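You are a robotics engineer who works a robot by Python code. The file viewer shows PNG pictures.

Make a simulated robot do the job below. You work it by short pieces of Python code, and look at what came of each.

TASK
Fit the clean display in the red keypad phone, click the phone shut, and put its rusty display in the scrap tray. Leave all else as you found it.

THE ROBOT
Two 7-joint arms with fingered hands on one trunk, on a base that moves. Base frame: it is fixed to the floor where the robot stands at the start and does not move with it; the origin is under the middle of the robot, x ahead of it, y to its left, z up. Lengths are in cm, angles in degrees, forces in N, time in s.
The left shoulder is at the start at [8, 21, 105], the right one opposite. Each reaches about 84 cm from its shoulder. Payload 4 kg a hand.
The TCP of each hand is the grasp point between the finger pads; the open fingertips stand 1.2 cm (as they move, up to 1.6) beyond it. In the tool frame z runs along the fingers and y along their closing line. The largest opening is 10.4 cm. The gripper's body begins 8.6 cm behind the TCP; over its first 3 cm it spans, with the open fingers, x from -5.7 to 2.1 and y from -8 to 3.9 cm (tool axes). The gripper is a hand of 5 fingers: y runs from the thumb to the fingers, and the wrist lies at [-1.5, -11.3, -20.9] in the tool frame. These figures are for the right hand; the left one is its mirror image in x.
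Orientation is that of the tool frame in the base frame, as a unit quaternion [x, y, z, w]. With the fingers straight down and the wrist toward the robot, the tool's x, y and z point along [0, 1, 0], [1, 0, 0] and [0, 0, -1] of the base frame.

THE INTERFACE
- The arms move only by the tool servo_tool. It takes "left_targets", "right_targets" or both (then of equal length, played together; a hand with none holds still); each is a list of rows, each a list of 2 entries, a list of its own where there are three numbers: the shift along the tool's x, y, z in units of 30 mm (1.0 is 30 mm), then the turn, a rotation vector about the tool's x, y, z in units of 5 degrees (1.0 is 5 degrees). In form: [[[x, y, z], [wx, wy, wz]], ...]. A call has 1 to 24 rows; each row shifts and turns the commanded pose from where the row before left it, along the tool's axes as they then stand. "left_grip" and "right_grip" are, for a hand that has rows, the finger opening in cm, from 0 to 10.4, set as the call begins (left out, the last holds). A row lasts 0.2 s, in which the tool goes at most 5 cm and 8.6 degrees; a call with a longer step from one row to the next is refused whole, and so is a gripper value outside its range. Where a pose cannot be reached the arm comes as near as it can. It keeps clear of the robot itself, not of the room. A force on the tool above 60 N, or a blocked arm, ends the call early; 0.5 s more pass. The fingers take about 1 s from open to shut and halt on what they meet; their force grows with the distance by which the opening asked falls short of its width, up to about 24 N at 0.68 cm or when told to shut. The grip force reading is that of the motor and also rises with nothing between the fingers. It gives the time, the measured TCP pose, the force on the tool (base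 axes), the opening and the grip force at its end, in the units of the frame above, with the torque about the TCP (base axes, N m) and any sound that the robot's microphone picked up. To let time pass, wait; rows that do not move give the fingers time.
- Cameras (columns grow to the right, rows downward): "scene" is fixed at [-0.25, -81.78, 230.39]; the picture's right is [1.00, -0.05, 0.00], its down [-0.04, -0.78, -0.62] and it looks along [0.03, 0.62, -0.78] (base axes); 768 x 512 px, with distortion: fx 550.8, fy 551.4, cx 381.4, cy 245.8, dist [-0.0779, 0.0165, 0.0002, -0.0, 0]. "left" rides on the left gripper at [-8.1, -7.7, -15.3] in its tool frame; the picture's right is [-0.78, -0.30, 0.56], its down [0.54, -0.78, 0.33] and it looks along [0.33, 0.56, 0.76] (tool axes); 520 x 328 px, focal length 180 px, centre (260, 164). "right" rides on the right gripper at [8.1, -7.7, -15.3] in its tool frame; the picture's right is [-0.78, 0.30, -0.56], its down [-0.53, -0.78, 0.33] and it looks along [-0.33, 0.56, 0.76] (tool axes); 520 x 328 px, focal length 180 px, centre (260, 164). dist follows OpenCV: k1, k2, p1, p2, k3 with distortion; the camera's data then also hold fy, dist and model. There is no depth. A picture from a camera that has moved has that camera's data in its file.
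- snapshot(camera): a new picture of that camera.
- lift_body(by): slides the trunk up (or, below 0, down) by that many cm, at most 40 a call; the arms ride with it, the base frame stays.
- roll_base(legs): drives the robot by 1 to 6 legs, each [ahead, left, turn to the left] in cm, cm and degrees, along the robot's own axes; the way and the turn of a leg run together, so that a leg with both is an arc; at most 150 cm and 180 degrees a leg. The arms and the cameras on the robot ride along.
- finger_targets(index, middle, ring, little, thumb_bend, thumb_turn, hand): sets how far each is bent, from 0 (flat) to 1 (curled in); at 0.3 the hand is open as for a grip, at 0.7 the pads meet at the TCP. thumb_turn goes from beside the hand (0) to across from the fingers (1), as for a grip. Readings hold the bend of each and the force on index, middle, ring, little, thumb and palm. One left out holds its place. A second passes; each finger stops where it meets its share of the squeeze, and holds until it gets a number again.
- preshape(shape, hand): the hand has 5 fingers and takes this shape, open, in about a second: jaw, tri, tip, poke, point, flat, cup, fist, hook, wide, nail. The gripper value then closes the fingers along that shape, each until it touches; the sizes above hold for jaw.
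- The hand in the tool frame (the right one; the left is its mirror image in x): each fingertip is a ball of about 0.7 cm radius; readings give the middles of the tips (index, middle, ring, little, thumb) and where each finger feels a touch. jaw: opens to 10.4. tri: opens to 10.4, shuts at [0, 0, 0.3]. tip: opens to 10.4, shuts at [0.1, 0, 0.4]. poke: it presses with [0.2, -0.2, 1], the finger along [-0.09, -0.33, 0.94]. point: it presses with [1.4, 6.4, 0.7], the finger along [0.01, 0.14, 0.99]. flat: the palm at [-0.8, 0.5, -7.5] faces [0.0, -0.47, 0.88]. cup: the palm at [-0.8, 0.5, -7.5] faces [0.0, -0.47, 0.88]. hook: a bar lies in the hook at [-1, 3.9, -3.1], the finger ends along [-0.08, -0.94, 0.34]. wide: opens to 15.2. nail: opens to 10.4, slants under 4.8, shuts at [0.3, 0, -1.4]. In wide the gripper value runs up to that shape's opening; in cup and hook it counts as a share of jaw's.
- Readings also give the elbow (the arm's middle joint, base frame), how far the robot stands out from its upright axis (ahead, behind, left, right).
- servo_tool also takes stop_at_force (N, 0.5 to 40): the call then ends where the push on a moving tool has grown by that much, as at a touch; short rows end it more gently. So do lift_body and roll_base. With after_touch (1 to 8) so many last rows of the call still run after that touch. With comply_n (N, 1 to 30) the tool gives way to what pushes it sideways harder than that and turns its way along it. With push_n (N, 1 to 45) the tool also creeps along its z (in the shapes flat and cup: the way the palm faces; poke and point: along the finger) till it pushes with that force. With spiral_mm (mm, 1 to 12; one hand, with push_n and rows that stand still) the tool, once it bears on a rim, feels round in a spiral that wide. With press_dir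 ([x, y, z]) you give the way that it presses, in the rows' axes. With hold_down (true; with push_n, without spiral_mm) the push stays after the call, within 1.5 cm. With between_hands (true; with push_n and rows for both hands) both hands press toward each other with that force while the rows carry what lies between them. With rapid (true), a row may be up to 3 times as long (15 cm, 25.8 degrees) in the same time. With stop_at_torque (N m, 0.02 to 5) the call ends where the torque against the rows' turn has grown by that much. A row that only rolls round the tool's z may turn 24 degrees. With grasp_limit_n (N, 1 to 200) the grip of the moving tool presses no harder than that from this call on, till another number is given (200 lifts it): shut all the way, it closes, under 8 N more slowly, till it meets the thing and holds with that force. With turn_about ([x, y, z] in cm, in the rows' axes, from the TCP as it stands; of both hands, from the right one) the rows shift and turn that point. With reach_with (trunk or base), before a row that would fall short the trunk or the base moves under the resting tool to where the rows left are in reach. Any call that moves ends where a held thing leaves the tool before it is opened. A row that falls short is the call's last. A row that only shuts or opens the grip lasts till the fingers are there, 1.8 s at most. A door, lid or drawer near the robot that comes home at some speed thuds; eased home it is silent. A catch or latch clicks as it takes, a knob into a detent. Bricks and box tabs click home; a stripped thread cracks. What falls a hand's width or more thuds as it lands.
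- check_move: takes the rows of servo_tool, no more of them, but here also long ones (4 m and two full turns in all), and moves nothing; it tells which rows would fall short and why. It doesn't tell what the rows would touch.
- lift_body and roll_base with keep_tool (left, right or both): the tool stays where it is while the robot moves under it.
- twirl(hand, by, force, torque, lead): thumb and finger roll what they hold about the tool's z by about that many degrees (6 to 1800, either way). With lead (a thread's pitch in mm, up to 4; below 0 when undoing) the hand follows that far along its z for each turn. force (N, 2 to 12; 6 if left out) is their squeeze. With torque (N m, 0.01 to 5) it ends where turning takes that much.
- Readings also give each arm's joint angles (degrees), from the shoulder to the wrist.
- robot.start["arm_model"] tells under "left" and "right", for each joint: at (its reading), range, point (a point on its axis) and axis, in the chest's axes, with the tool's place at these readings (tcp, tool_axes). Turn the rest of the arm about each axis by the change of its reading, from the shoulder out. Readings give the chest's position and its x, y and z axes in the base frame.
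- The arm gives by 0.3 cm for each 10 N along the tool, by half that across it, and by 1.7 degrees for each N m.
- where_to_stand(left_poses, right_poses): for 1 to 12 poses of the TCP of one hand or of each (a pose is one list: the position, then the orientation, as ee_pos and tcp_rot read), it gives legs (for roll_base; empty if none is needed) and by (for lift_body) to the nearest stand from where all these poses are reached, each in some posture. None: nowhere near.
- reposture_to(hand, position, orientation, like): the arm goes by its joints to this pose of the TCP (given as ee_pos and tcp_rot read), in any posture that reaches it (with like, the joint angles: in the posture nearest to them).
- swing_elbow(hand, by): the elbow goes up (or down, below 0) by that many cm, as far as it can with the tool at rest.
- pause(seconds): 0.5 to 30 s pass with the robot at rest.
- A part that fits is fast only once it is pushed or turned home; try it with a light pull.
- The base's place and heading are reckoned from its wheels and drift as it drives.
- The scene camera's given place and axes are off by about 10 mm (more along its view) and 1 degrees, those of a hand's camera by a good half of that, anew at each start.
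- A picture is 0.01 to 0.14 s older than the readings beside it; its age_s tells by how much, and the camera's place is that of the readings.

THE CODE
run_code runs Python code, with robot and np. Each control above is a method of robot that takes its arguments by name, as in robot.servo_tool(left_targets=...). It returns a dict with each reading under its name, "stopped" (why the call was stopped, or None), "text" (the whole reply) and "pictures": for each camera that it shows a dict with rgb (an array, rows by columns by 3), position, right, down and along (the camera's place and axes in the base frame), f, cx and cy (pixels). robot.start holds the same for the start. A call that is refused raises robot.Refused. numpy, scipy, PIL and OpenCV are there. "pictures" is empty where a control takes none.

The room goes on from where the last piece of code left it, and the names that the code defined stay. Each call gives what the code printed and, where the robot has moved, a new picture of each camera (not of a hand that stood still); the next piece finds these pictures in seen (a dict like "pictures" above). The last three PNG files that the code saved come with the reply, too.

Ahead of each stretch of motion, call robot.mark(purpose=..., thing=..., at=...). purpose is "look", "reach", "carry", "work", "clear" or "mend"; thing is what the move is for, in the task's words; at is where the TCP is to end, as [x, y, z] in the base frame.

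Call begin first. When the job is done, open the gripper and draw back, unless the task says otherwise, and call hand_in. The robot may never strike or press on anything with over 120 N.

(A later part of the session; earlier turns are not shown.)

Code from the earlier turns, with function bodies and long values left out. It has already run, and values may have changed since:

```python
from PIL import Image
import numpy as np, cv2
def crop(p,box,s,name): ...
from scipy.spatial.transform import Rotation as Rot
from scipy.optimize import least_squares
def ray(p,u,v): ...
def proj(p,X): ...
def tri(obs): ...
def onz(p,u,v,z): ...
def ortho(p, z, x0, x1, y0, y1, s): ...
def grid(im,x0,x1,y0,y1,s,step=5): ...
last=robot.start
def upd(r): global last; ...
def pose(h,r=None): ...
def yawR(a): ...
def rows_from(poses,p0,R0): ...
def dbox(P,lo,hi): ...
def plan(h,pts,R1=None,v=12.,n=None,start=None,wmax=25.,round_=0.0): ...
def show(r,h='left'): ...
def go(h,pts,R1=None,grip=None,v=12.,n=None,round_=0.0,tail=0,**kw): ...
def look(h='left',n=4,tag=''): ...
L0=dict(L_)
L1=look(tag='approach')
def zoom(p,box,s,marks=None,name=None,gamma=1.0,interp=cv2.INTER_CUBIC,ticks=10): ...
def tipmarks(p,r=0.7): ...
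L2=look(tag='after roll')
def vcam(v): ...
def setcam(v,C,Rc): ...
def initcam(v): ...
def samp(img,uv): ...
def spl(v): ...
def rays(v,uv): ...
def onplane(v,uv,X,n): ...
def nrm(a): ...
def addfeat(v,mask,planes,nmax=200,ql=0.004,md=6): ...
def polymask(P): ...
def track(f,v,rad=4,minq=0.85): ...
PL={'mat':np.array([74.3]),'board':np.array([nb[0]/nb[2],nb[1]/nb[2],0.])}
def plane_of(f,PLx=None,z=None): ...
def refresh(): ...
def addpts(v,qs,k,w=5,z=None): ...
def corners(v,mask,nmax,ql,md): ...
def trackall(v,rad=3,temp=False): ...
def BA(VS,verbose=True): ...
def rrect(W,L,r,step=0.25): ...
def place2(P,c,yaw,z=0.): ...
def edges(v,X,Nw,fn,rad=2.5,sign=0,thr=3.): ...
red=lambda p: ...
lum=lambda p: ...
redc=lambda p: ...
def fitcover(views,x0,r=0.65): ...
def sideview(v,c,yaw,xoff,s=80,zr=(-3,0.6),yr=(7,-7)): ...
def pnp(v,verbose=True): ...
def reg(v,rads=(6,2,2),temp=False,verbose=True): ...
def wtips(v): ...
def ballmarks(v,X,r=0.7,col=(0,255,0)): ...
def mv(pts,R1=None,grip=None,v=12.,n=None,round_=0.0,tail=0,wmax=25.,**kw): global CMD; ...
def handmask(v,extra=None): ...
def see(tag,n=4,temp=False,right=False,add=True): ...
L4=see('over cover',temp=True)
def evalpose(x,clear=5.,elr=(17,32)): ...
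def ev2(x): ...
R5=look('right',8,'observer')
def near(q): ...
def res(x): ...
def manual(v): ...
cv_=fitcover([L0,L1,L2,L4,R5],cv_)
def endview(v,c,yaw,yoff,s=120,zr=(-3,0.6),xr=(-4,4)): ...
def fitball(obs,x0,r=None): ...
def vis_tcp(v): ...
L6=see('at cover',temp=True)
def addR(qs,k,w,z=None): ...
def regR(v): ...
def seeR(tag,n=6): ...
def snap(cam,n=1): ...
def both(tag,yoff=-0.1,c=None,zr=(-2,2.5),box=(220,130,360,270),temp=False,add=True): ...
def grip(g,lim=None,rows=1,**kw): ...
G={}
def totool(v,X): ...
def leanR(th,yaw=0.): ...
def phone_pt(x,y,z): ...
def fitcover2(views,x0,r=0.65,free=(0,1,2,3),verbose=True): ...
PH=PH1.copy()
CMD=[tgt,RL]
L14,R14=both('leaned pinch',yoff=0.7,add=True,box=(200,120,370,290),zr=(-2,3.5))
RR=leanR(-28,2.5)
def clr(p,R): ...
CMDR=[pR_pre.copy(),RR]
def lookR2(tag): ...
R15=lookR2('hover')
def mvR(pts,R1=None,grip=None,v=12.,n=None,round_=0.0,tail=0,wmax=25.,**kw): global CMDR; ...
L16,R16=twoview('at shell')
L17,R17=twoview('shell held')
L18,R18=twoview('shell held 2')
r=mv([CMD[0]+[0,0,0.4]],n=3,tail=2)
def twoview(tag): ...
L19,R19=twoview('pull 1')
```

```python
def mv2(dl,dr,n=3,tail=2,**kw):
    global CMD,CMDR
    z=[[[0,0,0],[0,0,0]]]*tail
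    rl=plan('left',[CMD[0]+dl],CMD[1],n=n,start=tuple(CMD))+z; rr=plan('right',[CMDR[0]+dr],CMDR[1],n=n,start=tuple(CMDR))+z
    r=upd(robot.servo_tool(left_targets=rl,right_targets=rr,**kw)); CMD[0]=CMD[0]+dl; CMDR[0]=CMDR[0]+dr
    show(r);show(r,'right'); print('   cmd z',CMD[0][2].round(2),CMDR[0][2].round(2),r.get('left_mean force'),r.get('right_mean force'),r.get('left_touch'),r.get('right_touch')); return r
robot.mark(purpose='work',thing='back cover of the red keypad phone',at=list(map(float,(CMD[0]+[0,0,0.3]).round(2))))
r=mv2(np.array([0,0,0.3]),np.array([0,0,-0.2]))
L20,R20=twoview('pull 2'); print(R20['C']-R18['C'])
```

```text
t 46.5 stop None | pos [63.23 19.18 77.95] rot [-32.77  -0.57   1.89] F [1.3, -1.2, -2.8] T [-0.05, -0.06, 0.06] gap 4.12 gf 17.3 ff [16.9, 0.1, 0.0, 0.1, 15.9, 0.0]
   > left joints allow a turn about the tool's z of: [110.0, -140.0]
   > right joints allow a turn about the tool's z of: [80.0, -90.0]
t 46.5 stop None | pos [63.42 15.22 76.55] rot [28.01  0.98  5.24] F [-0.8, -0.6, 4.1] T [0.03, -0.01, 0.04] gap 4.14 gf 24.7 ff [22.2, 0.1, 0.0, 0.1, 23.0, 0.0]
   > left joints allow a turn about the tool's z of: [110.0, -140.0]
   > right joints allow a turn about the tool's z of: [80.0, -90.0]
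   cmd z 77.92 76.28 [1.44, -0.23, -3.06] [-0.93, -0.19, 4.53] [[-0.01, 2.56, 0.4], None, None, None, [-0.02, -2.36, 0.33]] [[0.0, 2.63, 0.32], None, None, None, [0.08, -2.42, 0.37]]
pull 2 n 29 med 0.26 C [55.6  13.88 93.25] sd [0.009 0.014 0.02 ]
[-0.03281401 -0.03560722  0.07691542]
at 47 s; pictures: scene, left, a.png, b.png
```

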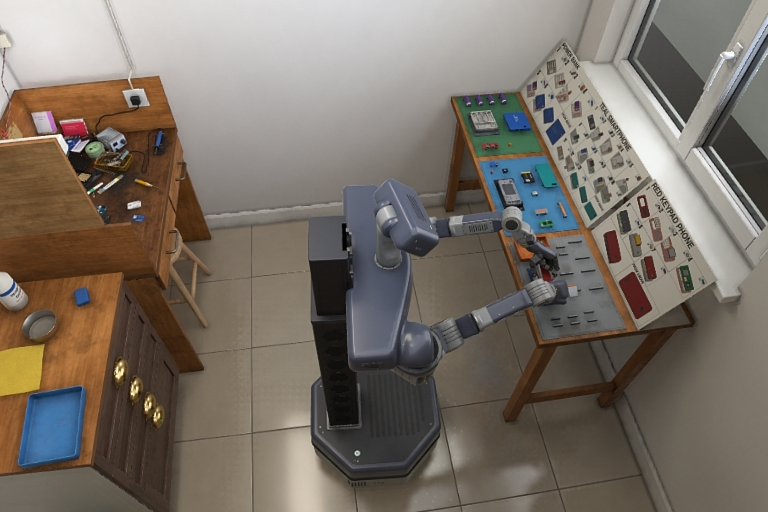

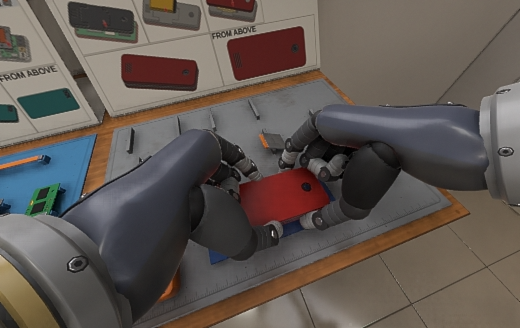

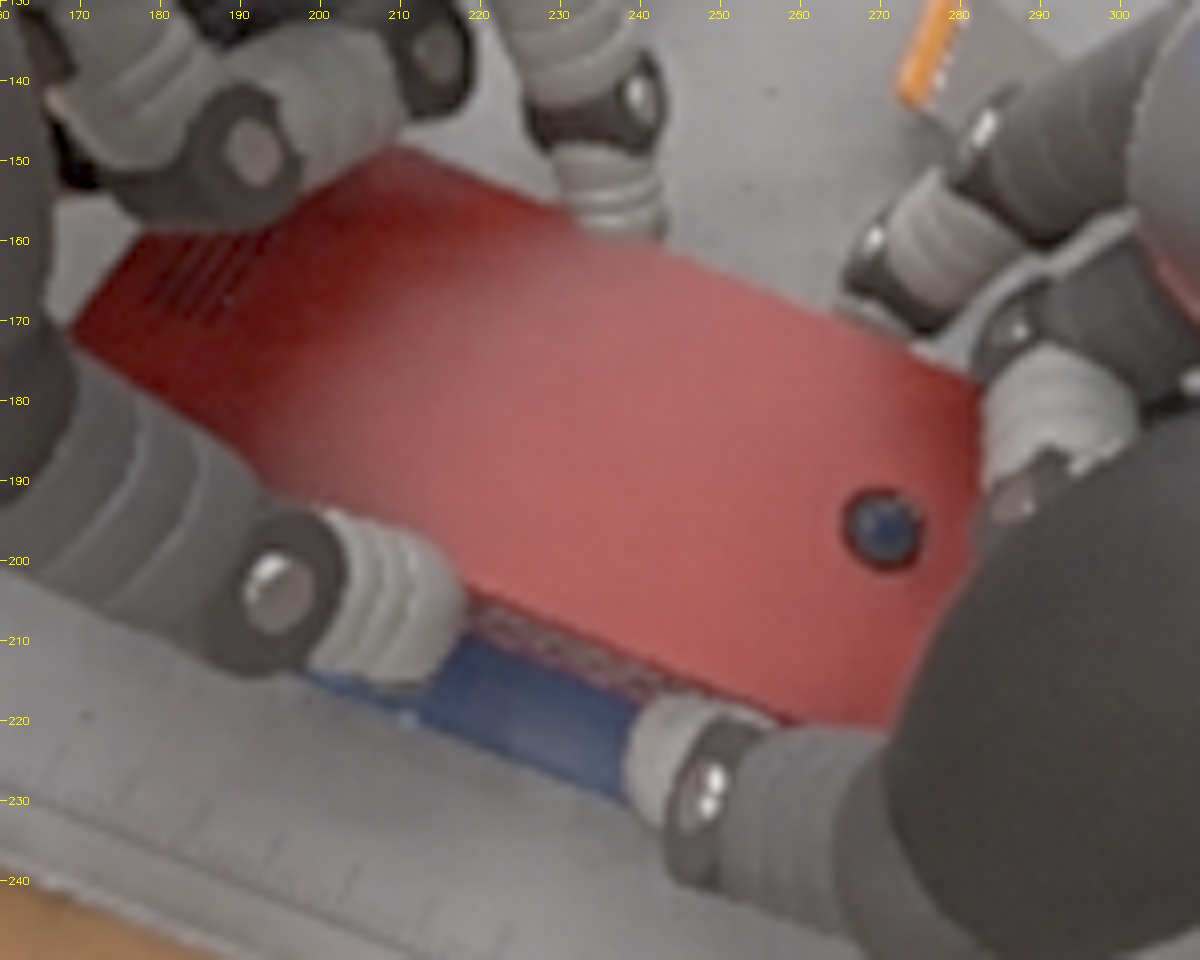

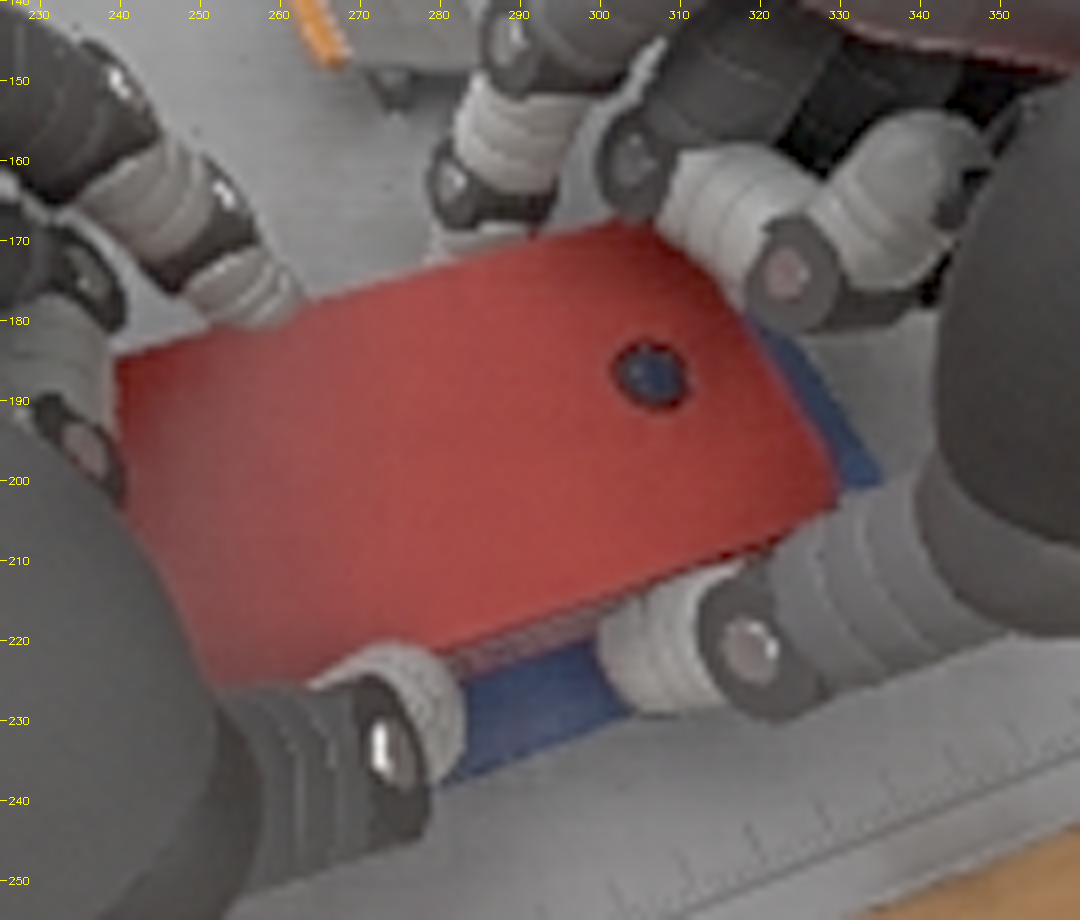

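```python
def place6(P,c,R,z=0.): return R.apply(np.c_[P,np.full(len(P),z)])+c
def fit6(views,c,R,W,L,r=0.65,fnf=redc,fnb=red,extra=None,rads=(3,2,1.5),verbose=True,sgn=(-1,-1),thr=3.):
    P,N=rrect(W,L,r); c=np.array(c,float)
    for rad in rads:
        E=[]
        for v in views:
            X=place6(P,c,R);Nw=place6(N,np.zeros(3),R); facing=((v['position']-X)*Nw).sum(1)>0
            a=edges(v,X,Nw,fnb,rad,sgn[1],thr);b=edges(v,X,Nw,fnf,rad,sgn[0],thr)
            E.append((v,np.where(facing[:,None],b[0],a[0]),a[1],np.where(facing,b[2],a[2])))
        def res(q):
            Rq=R*Rot.from_rotvec(q[3:]);X=place6(P,c+q[:3],Rq)
            o=[((proj(v,X)-e)*n).sum(1)[ok] for v,e,n,ok in E]
            for v,pl,uv in extra or []: o.append(4*(proj(v,c+q[:3]+Rq.apply(pl))[0]-uv))
            return np.concatenate(o+[q[:3]*0.3,q[3:]*1.0])
        s=least_squares(res,np.zeros(6),loss='cauchy',f_scale=0.25); c=c+s.x[:3];R=R*Rot.from_rotvec(s.x[3:])
    if verbose: print('   fit',c.round(2),R.as_euler('ZXY',degrees=True).round(2),'med',np.median(np.abs(s.fun)).round(2),len(s.fun))
    return c,R
def blob(v,q,rad=6,dark=True,ch=0):
    # middle of the dark lens ring (red channel)
    for it in range(3):
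        yy,xx=np.mgrid[int(q[1])-rad-2:int(q[1])+rad+3,int(q[0])-rad-2:int(q[0])+rad+3]
        im=v['rgb'][yy,xx].astype(float); rr=(im[...,0]-0.5*(im[...,1]+im[...,2]))/(im[...,0]+10); d=np.hypot(xx+.5-q[0],yy+.5-q[1])
        bg=np.median(rr[d>rad+1]); w=np.clip(1-rr/bg,0,0.7)*(d<rad+1); w[w<0.12]=0; q=np.array([(w*(xx+.5)).sum(),(w*(yy+.5)).sum()])/w.sum()
    return q
Rz=lambda a:Rot.from_euler('z',a,degrees=True)
lensW,e=tri([(v,)+tuple(blob(v,proj(v,near(np.array((347.2,191.2)))['X'])[0])) for v in (L1,L2,L4,L6,R5)]); LENS=Rz(3.26).inv().apply(lensW-cv_[:3]); print(LENS,e)
def lensobs(v,c,R,rad=6): return (v,LENS,blob(v,proj(v,c+R.apply(LENS))[0],rad))
for v in (L19,L20):
    v['occ']=(polymask([(0,180),(185,125),(245,140),(266,180),(238,190),(255,222),(286,218),(286,245),(140,328),(0,328)])|polymask([(275,100),(520,60),(520,240),(298,235),(298,208),(335,195),(305,160),(275,175)]))>0
    reg(v,(2,),False,False)
setcam(L20,L14['C']+[0,-0.04,0.68],L14['Rc']);setcam(L19,L14['C']+[0,-0.03,0.29],L14['Rc'])
for v in (R18,R19,R20): v['occ']=(polymask([(236,260),(236,214),(270,216),(280,180),(262,170),(262,150),(320,120),(520,200),(520,328),(350,328)])|polymask([(0,60),(190,85),(246,130),(246,163),(228,163),(210,148),(170,165),(220,198),(220,220),(130,205),(0,170)]))>0
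L18['occ']=L19['occ']
for L,R in ((L18,R18),(L19,R19),(L20,R20)):
    c,Rr=PH[:3],Rz(2.75)
    c,Rr=fit6([L,R],c,Rr,4.98,11.2,extra=[lensobs(v,c,Rr) for v in (L,R)])
    print('    rise at ends/pinches',[(y,(c+Rr.apply([0,y,0]))[2].round(2)-77.43) for y in (-5.6,-2.85,0.7,5.6)])
```

```text
[ 3.69491378e-02 -3.98981270e+00 -2.34899909e-03] [0.04, 0.0, 0.02, 0.03, 0.02]
   fit [62.81 17.67 77.38] [ 4.05  1.34 -0.52] med 0.1 35
    rise at ends/pinches [(-5.6, np.float64(-0.18000000000000682)), (-2.85, np.float64(-0.12000000000000455)), (0.7, np.float64(-0.04000000000000625)), (5.6, np.float64(0.0799999999999983))]
   fit [62.72 17.73 77.81] [4.05 3.35 0.57] med 0.09 37
    rise at ends/pinches [(-5.6, np.float64(0.04999999999999716)), (-2.85, np.float64(0.21999999999999886)), (0.7, np.float64(0.4199999999999875)), (5.6, np.float64(0.7099999999999937))]
   fit [62.78 17.66 77.93] [ 3.9   5.64 -2.33] med 0.12 34
    rise at ends/pinches [(-5.6, np.float64(-0.05000000000001137)), (-2.85, np.float64(0.21999999999999886)), (0.7, np.float64(0.5699999999999932)), (5.6, np.float64(1.0499999999999972))]
at 47 s; pictures: none, as the robot has not moved
```

```python
robot.mark(purpose='work',thing='back cover of the red keypad phone',at=list(map(float,(CMD[0]+[0,0,0.55]).round(2))))
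r=mv([CMD[0]+[0,0,0.55]],n=2,grip=0,grasp_limit_n=200); show(r,'right'); print(r.get('left_touch'),r.get('right_touch'))
L21,R21=twoview('pull 3'); print(R21['C']-R18['C'])
```

```text
t 47.4 stop None | pos [63.37 19.3  78.28] rot [-32.77  -0.41   1.89] F [0.4, -0.8, -5.2] T [0.08, 0.04, 0.09] gap 3.97 gf 24.1 ff [21.8, 0.0, 0.4, 0.0, 21.3, 0.0]
   > left joints allow a turn about the tool's z of: [110.0, -140.0]
   cmd [62.77 18.65 78.47] read-cmd [ 0.6   0.65 -0.19] tips [-0.11, 2.94, 0.33] [0.0, -2.81, 0.39]
t 47.4 stop None | pos [63.6  15.24 76.63] rot [28.09  0.9   5.24] F [-0.1, 0.7, 6.3] T [0.05, -0.05, -0.06] gap 4.14 gf 24.1 ff [22.1, 0.1, 0.0, 0.0, 22.9, 0.1]
   > left joints allow a turn about the tool's z of: [110.0, -140.0]
[[-0.13, 2.62, 0.41], None, [3.42, 1.78, -2.99], None, [-0.02, -2.39, 0.24]] [[0.11, 2.58, 0.42], None, None, None, [0.17, -2.38, 0.26]]
pull 3 n 31 med 0.25 C [55.61 13.92 93.29] sd [0.011 0.014 0.024]
[-0.02337469 -0.00509178  0.11717536]
at 47 s; pictures: scene, left, a.png, b.png
```

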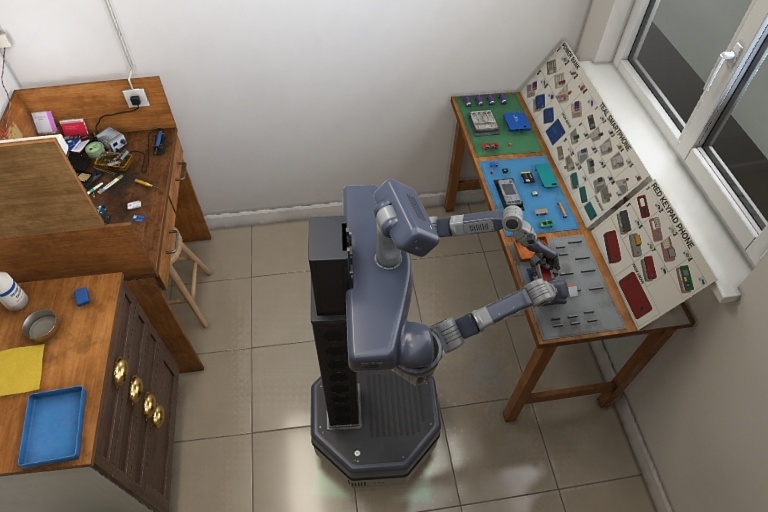

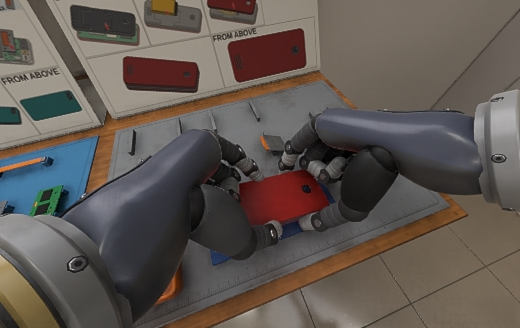

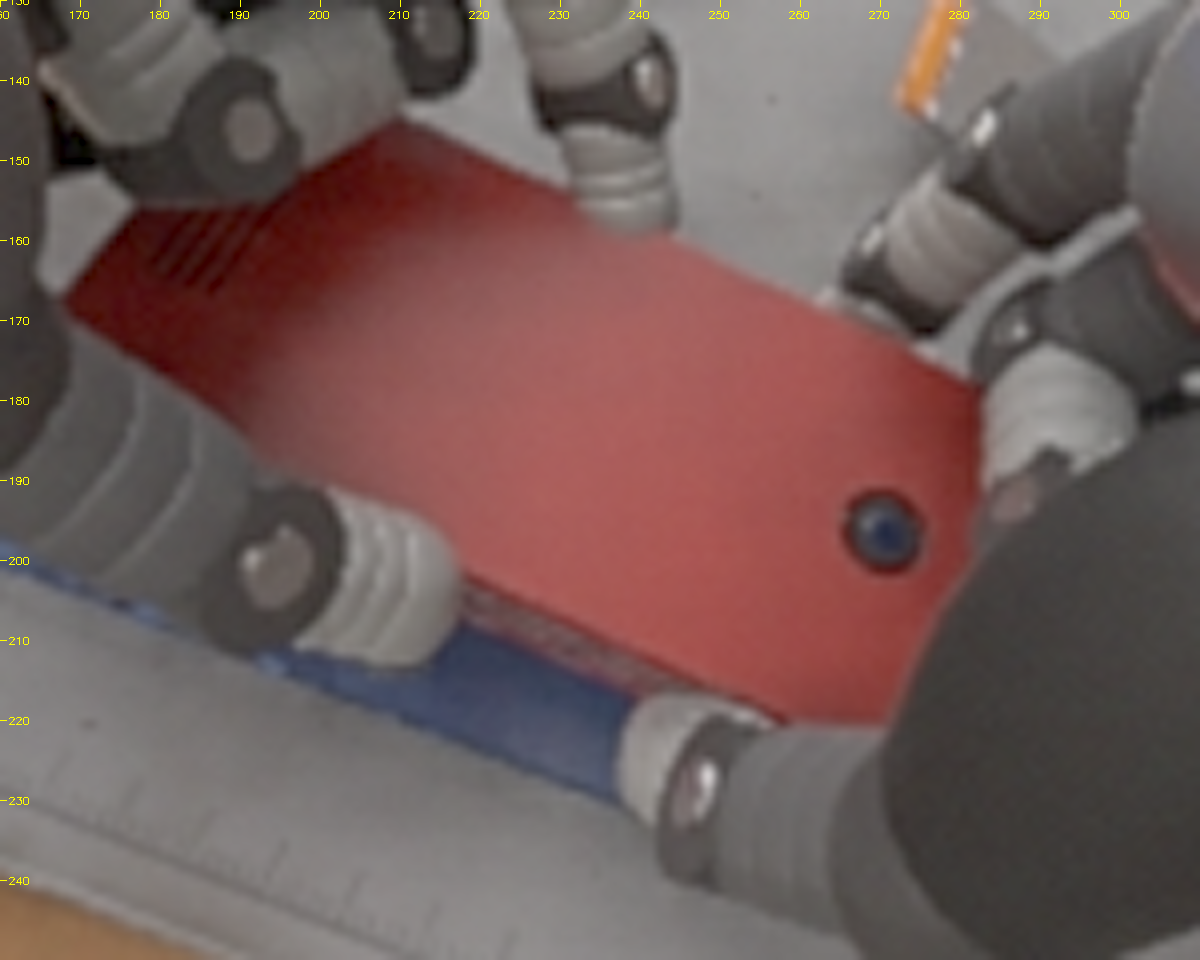

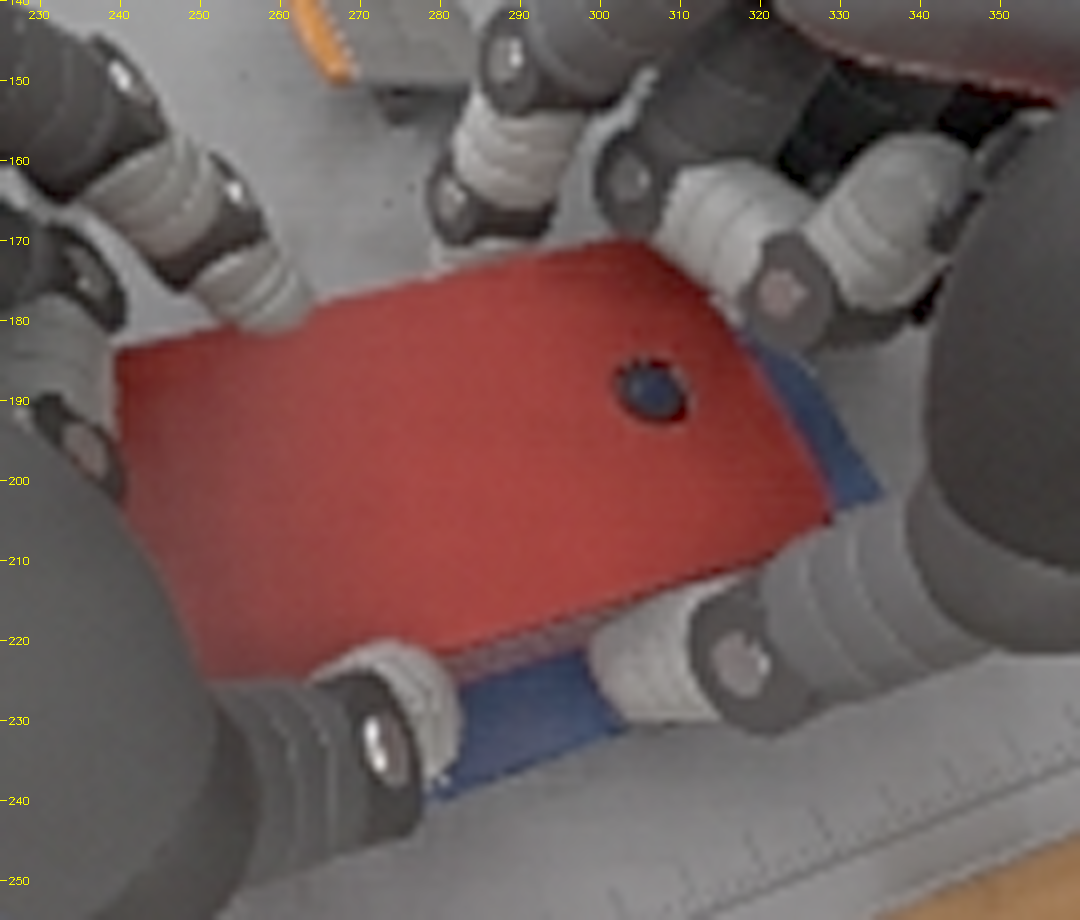

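```python
robot.mark(purpose='work',thing='back cover of the red keypad phone',at=list(map(float,(CMD[0]+[0,0,0.6]).round(2))))
r=mv([CMD[0]+[0,0,0.6]],n=1); show(r,'right'); print(r.get('left_touch'),r.get('right_touch'))
L22,R22=twoview('pull 4'); print(R22['C']-R18['C'])
```

```text
t 48.0 stop None | pos [63.32 19.18 79.05] rot [-32.53  -0.33   1.73] F [-0.3, -0.2, -4.2] T [0.22, 0.12, -0.04] gap 3.94 gf 24.2 ff [21.3, 0.0, 5.3, 0.0, 22.4, 0.0]
   > left joints allow a turn about the tool's z of: [110.0, -140.0]
   > heard: pop
   cmd [62.77 18.65 79.07] read-cmd [ 0.55  0.53 -0.02] tips [-0.25, 2.96, 0.41] [0.08, -3.01, 0.35]
t 48.0 stop None | pos [63.57 15.28 76.32] rot [27.84  0.82  5.32] F [-0.3, 0.0, 3.8] T [-0.1, -0.11, -0.01] gap 4.1 gf 24.0 ff [22.4, 3.5, 0.0, 0.0, 22.4, 0.0]
   > left joints allow a turn about the tool's z of: [110.0, -140.0]
   > heard: pop
[[-0.19, 2.61, 0.41], None, [3.33, 1.08, -3.57], None, [0.14, -2.38, 0.3]] [[-0.02, 2.62, 0.37], [-1.12, 2.23, -2.28], None, None, [0.08, -2.36, 0.25]]
pull 4 n 30 med 0.31 C [55.61 13.92 93.12] sd [0.012 0.015 0.027]
[-0.02204466  0.00162321 -0.0479225 ]
at 48 s; pictures: scene, left, a.png, b.png
```

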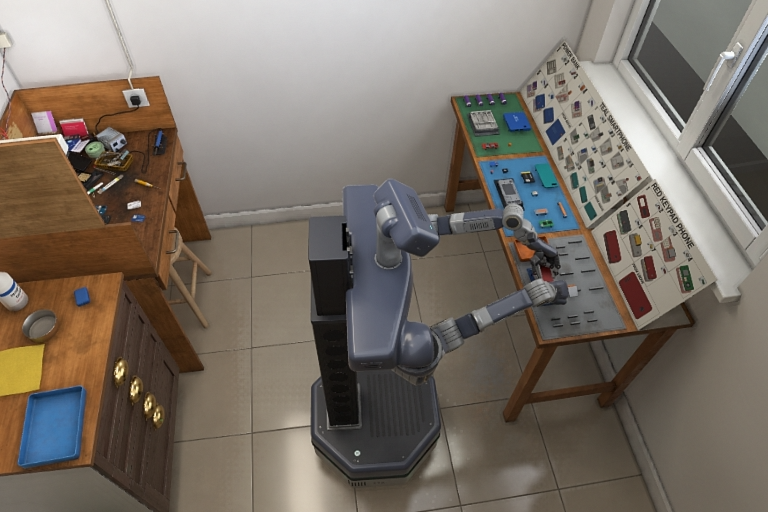

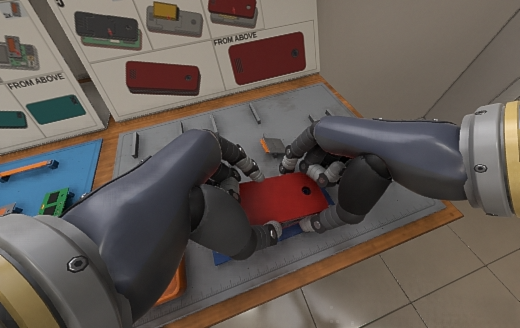

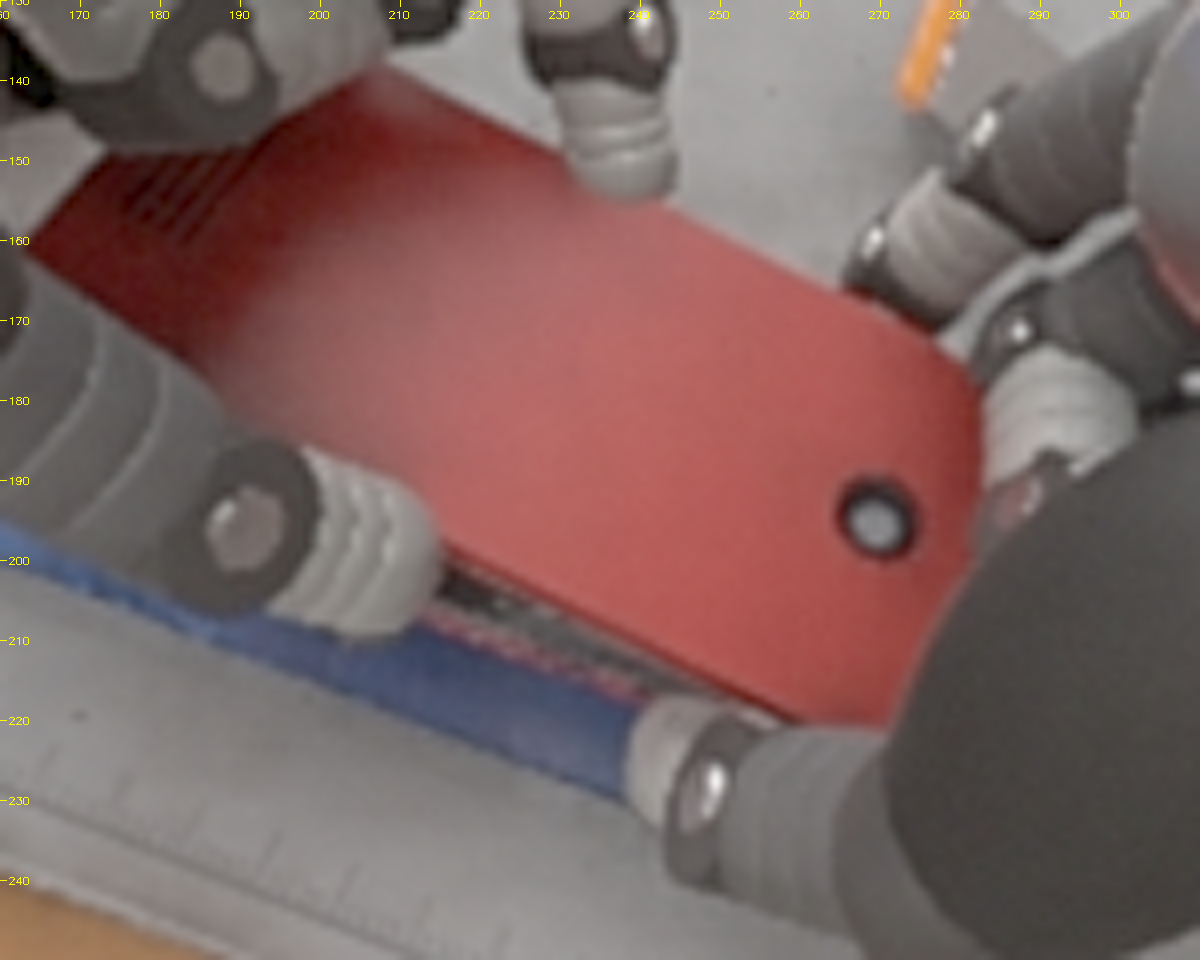

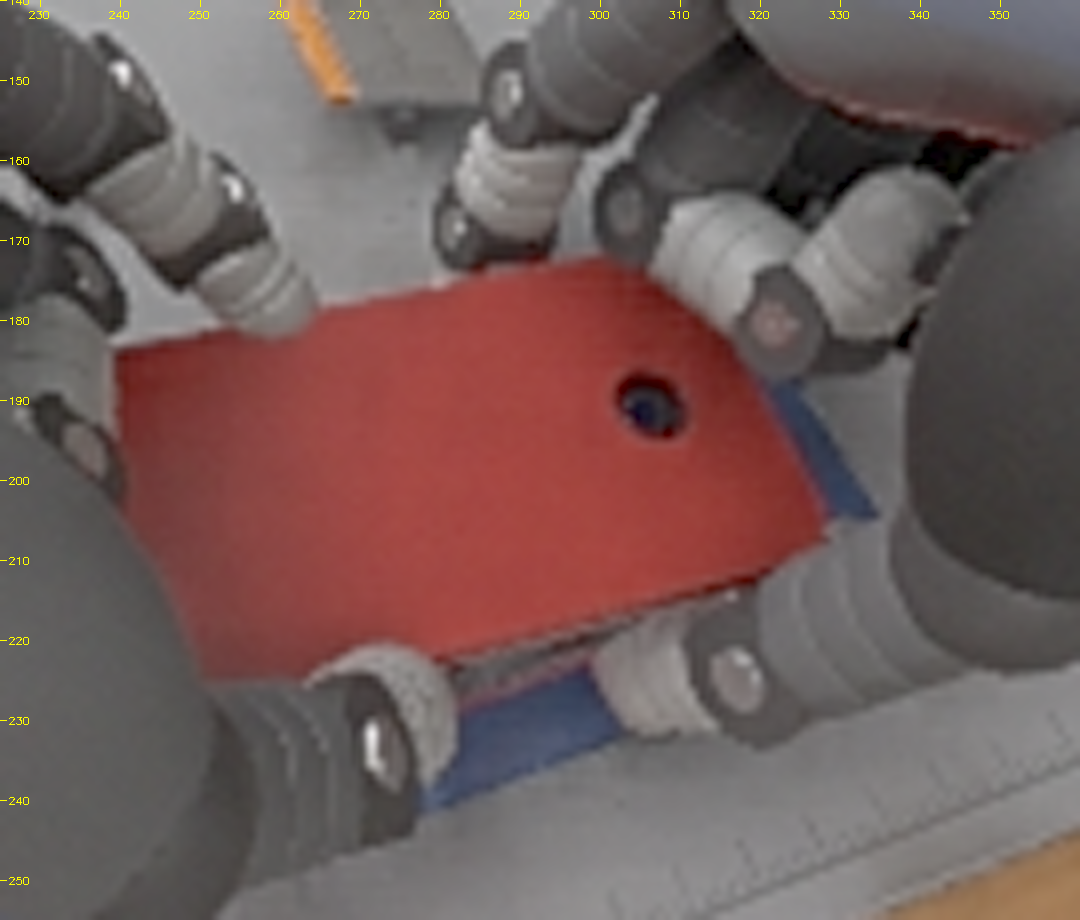

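```python
z2=[[[0,0,0],[0,0,0]]]
pRb=CMDR[0]+RR.apply([0,0,-3.2])+[0,-0.6,0]
robot.mark(purpose='clear',thing='shell of the red keypad phone',at=list(map(float,pRb.round(2))))
rl=plan('left',[CMD[0]+[0,0,-0.45]],CMD[1],n=1,start=tuple(CMD))+z2*6
rr=z2*2+plan('right',[pRb],RR,n=5,start=tuple(CMDR))
r=upd(robot.servo_tool(left_targets=rl,right_targets=rr,right_grip=6.6,left_grip=0,grasp_limit_n=10)); CMD[0]=CMD[0]+[0,0,-0.45]; CMDR[0]=pRb
show(r);show(r,'right'); print(r.get('left_mean force'),r.get('left_touch'),r['left_fingertips'])
L23,R23=twoview('right off')
zoom(R23,(140,130,300,250),8,None,'a.png',0.6);
```

```text
t 50.0 stop None | pos [63.3  19.17 78.67] rot [-32.95  -0.41   1.81] F [-0.1, 0.1, -0.4] T [0.0, -0.01, 0.02] gap 4.33 gf 10.0 ff [10.2, 0.0, 0.1, 0.1, 10.1, 0.0]
   > left joints allow a turn about the tool's z of: [110.0, -140.0]
   > right joints allow a turn about the tool's z of: [90.0, -100.0]
t 50.0 stop None | pos [63.6  13.17 79.05] rot [27.92  1.23  5.16] F [0.3, -0.2, 0.3] T [-0.02, -0.01, 0.02] gap 6.8 gf 0.1 ff [0.0, 0.0, 0.0, 0.0, 0.0, 0.1]
   > left joints allow a turn about the tool's z of: [110.0, -140.0]
   > right joints allow a turn about the tool's z of: [90.0, -100.0]
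None [[-0.01, 2.49, 0.39], None, None, None, [-0.19, -2.48, 0.24]] [[0.01, 2.92, 0.42], [0.84, -0.35, -5.87], [2.51, -0.36, -6.47], [3.65, -0.62, -7.03], [-0.16, -3.06, 0.27]]
right off n 39 med 0.4 C [55.72 11.82 95.83] sd [0.013 0.013 0.024]
at 50 s; pictures: scene, right, left, b.png, a.png
```

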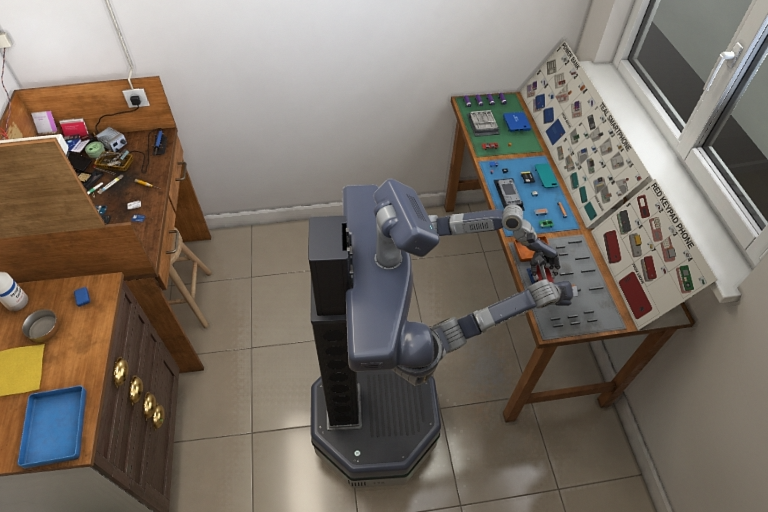

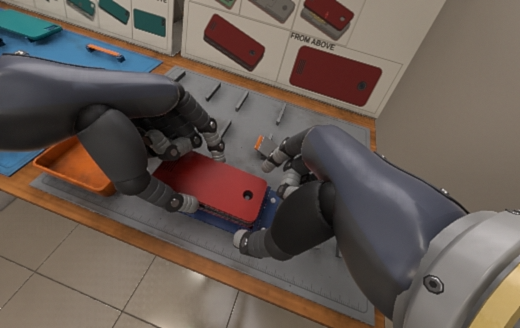

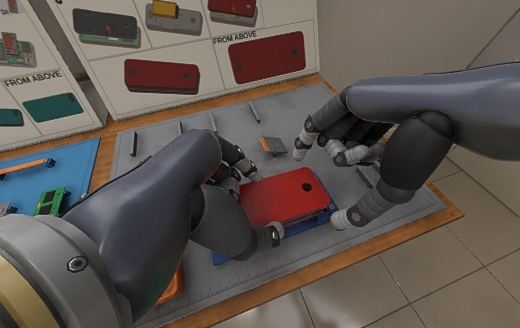

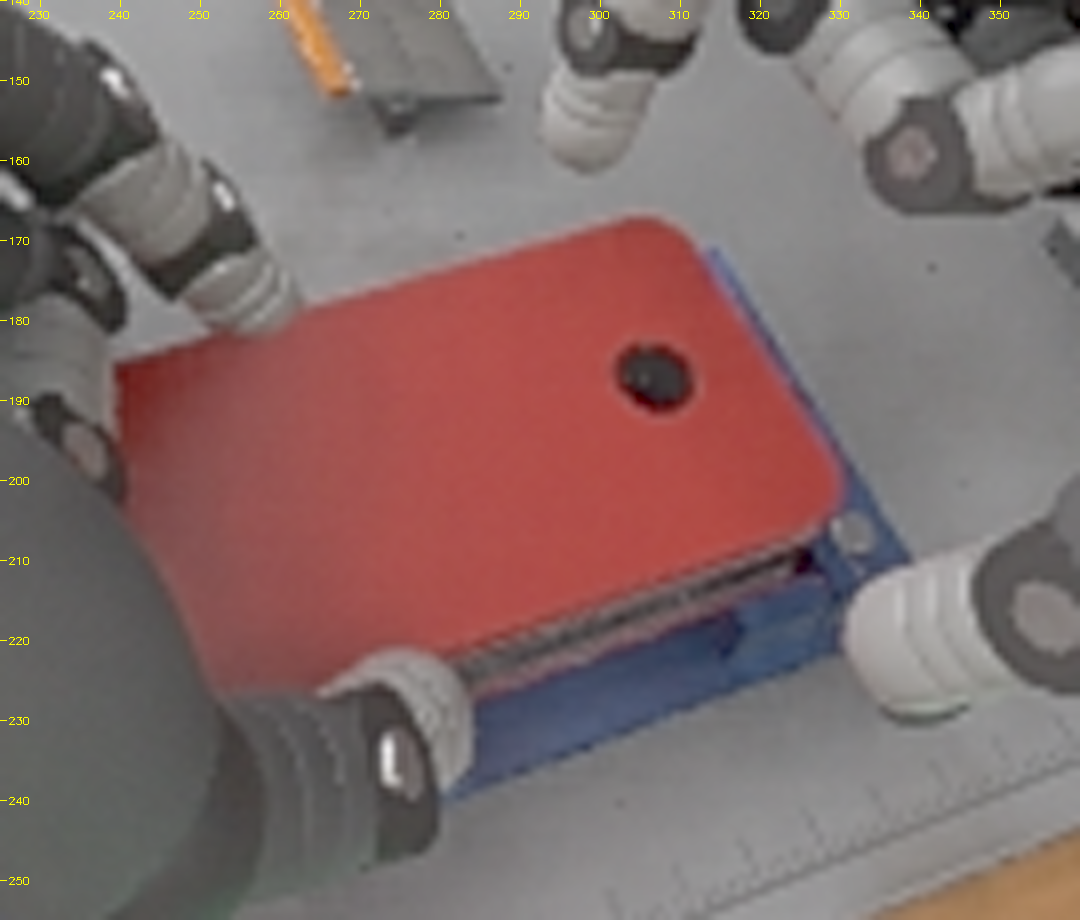

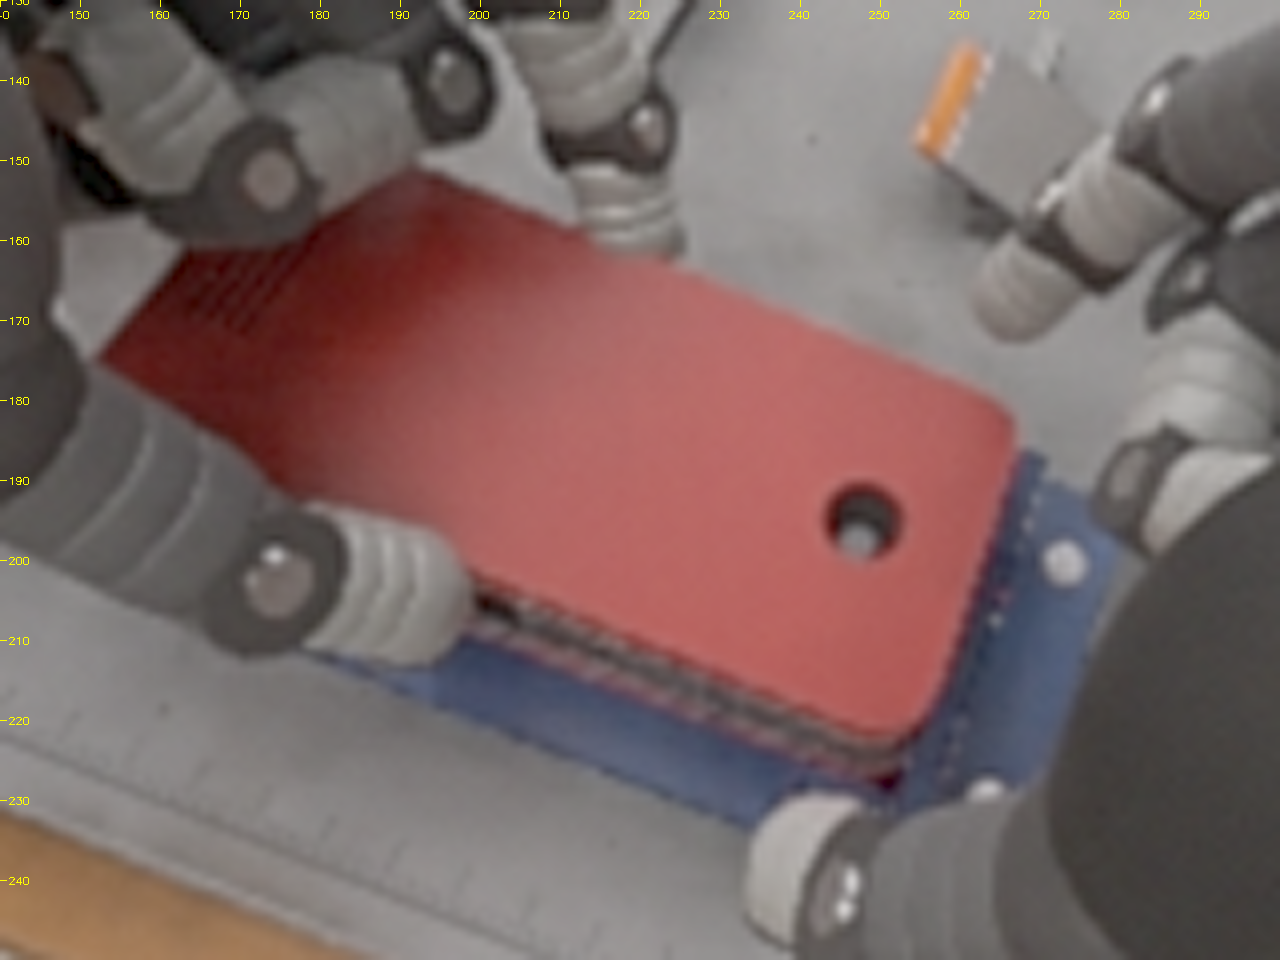

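```python
L23['occ']=(polymask([(0,180),(185,125),(245,140),(266,180),(238,190),(255,222),(286,218),(286,245),(140,328),(0,328)])|polymask([(290,100),(520,60),(520,240),(330,235),(335,170),(290,165)]))>0
reg(L23,(2,2)); print(vis_tcp(L23)[0],CMD[0])
R23['occ']=(polymask([(232,260),(232,228),(280,216),(280,180),(262,175),(262,150),(320,120),(520,200),(520,328),(350,328)])|polymask([(0,60),(190,85),(228,130),(228,165),(208,163),(192,148),(152,165),(200,198),(200,220),(130,205),(0,170)]))>0
c,Rr=PH[:3]+[0,0,1.3],Rz(2.75)*Rot.from_euler('x',2,degrees=True)
c,Rr=fit6([L23,R23],c,Rr,4.98,11.2,extra=[lensobs(v,c,Rr) for v in (L23,R23)])
print('tips in cover frame',Rr.inv().apply(wtips(L23)[[0,4]]-c).round(2))
cov_c,cov_R=c,Rr
B=(66,88,10,38,26)
ims=[grid(ortho(v,74.85,*B),*B,step=2) for v in (L0,L14,R15,R5)]
Image.fromarray(np.vstack([np.hstack(ims[:2]),np.hstack(ims[2:])])).save('a.png')
```

```text
right off n 34 med 0.42 C [55.58 20.2  95.6 ] sd [0.019 0.014 0.036]
[62.80257021 18.64767777 78.62858764] [62.76862537 18.65452151 78.6206122 ]
   fit [62.78 17.71 78.6 ] [3.62 4.86 0.56] med 0.09 75
tips in cover frame [[ 2.99  0.58 -0.37]
 [-2.99  0.75 -0.18]]
at 50 s; pictures: a.png
```

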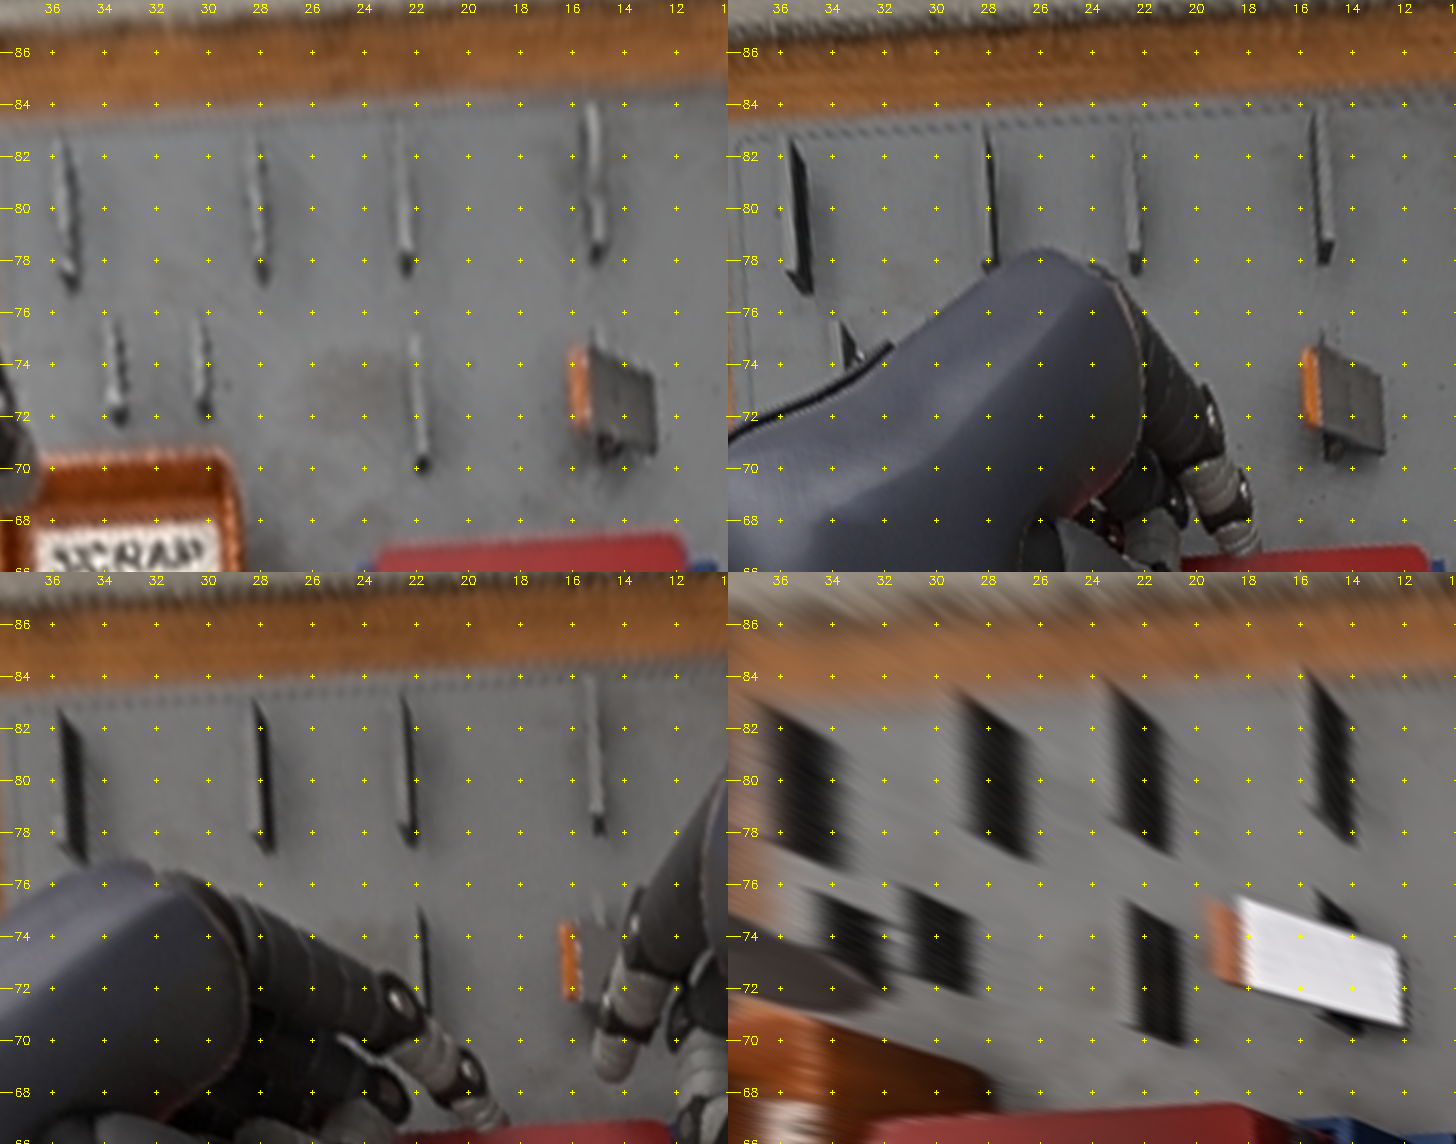

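```python
def cover_poly(uv,box,ss=6):
    x0,y0,x1,y1=box; m=np.zeros(((y1-y0)*ss,(x1-x0)*ss),np.uint8)
    cv2.fillPoly(m,[np.round(((uv-[x0,y0])*ss-0.5)*256).astype(np.int32)],255,cv2.LINE_8,8)
    return cv2.resize(m.astype(np.float32)/255,(x1-x0,y1-y0),interpolation=cv2.INTER_AREA)
def soft_poly(uv,box,sig):
    # smooth coverage of a convex polygon
    from scipy.special import ndtr
    x0,y0,x1,y1=box; yy,xx=np.mgrid[y0:y1,x0:x1]+0.5
    a=uv;b=np.roll(uv,-1,0);ar=(a[:,0]*b[:,1]-a[:,1]*b[:,0]).sum()
    ss=3; off=(np.arange(ss)+.5)/ss-.5; out=np.zeros(xx.shape)
    for ox in off:
        for oy in off:
            m=np.ones(xx.shape)
            for p,q in zip(a,b):
                e=q-p;l=np.hypot(*e)+1e-9;d=np.sign(ar)*(e[0]*(yy+oy-p[1])-e[1]*(xx+ox-p[0]))/l; m=m*np.clip(0.5+d*ss,0,1)
            out+=m
    return cv2.GaussianBlur(out/ss**2,(0,0),sig)
def box_faces(c,R,dims):
    # c = middle of the top face
    a,b,h=dims[0]/2,dims[1]/2,dims[2]
    V=lambda L:R.apply(np.array(L,float))+c
    return [(V([[a,b,0],[-a,b,0],[-a,-b,0],[a,-b,0]]),R.apply([0,0,1])),
            (V([[a,b,0],[a,-b,0],[a,-b,-h],[a,b,-h]]),R.apply([1,0,0])),(V([[-a,b,0],[-a,-b,0],[-a,-b,-h],[-a,b,-h]]),R.apply([-1,0,0])),
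            (V([[a,b,0],[-a,b,0],[-a,b,-h],[a,b,-h]]),R.apply([0,1,0])),(V([[a,-b,0],[-a,-b,0],[-a,-b,-h],[a,-b,-h]]),R.apply([0,-1,0]))]
def synth(v,faces,box,mask,ao=True,ret=False):
    sig=0.45 if v['h']=='left' else 0.7
    Ms=[soft_poly(proj(v,P),box,sig) for P,n in faces if (v['position']-P[0])@n>0]
    x0,y0,x1,y1=box; yy,xx=np.mgrid[y0:y1,x0:x1]; xx=(xx-xx.mean())/10;yy=(yy-yy.mean())/10
    tot=np.clip(sum(Ms),0,1); bg=1-tot
    Bs=Ms+[bg,bg*xx,bg*yy]+([bg*cv2.GaussianBlur(tot,(0,0),3)] if ao else [])
    A=np.stack([b[mask] for b in Bs],1); I=v['rgb'][y0:y1,x0:x1].astype(float)[mask]
    co=np.linalg.solve(A.T@A+1e-3*np.eye(A.shape[1]),A.T@I)
    if ret: return np.stack(Bs,2)@co
    return (A@co-I).ravel()
def region(v,faces,pad=3):
    uv=np.vstack([proj(v,P) for P,n in faces]); box=(int(uv[:,0].min())-pad-1,int(uv[:,1].min())-pad-1,int(uv[:,0].max())+pad+2,int(uv[:,1].max())+pad+2)
    if min(box)<0 or box[2]>520 or box[3]>328: return None
    m=cover_poly(cv2.convexHull(uv.astype(np.float32))[:,0],box)>0.01; m=cv2.dilate(m.astype(np.uint8),cv2.getStructuringElement(cv2.MORPH_ELLIPSE,(2*pad+1,2*pad+1)))>0
    if 'occ' in v: m&=~v['occ'][box[1]:box[3],box[0]:box[2]]
    return (box,m) if m.sum()>30 else None
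def fitrail(x0,views,yaw=3.3):
    x=np.array(x0,float)
    fc=lambda x:box_faces(x[:3],Rz(yaw),(x[3],x[4],x[2]-PL['mat'][0]))
    for it in range(2):
        rg=[(v,region(v,fc(x))) for v in views]; rg=[(v,r) for v,r in rg if r]
        s=least_squares(lambda x:np.concatenate([synth(v,fc(x),*r) for v,r in rg]),x,diff_step=None,x_scale=0.1,loss='soft_l1',f_scale=6,max_nfev=25,jac=lambda x:np.stack([(np.concatenate([synth(v,fc(x+e),*r) for v,r in rg])-np.concatenate([synth(v,fc(x-e),*r) for v,r in rg]))/0.06 for e in np.eye(5)*0.03],1)); x=s.x
    print(x.round(2),len(rg),np.sqrt(np.mean(s.fun**2)).round(1)); return x
RAIL={}
for k,x0,vs in [('A1',(80.05,35.5,74.9,5.3,.45),(L0,L14,R15,R5)),('A2',(80.45,28.0,74.9,5.3,.45),(L0,L1,R15,R5)),('B1',(80.75,22.4,74.9,5.3,.45),(L1,L2,L14,R15,R5)),('B2',(81.15,15.2,74.9,5.2,.45),(L1,L2,L14,R15,R5)),('C1',(72.8,21.8,74.9,4.6,.45),(L0,L1,L2,R5)),('D1',(74,33.6,74.9,3.6,.45),(L0,R5)),('D2',(74.2,30.2,74.9,3.6,.45),(L0,L2,R5)),('G1',(63.7,4.6,74.9,3.1,.45),(L1,L2,L14,R5))]:
    print(k,end=' '); RAIL[k]=fitrail(x0,vs)
```

```text
A1 [79.8  35.52 75.11  5.03  0.46] 4 9.8
A2 [80.28 28.16 75.04  4.98  0.47] 4 12.7
B1 [80.53 22.51 75.13  5.    0.44] 5 6.8
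B2 [80.98 15.15 75.13  5.09  0.45] 5 6.3
C1 [72.61 21.93 74.94  4.61  0.44] 4 7.2
D1 [73.63 33.63 74.94  3.39  0.41] 2 26.4
D2 [73.91 30.29 75.12  3.18  0.38] 3 14.4
G1 [63.58  4.6  75.14  3.21  0.48] 4 5.6
at 50 s; pictures: none, as the robot has not moved
```

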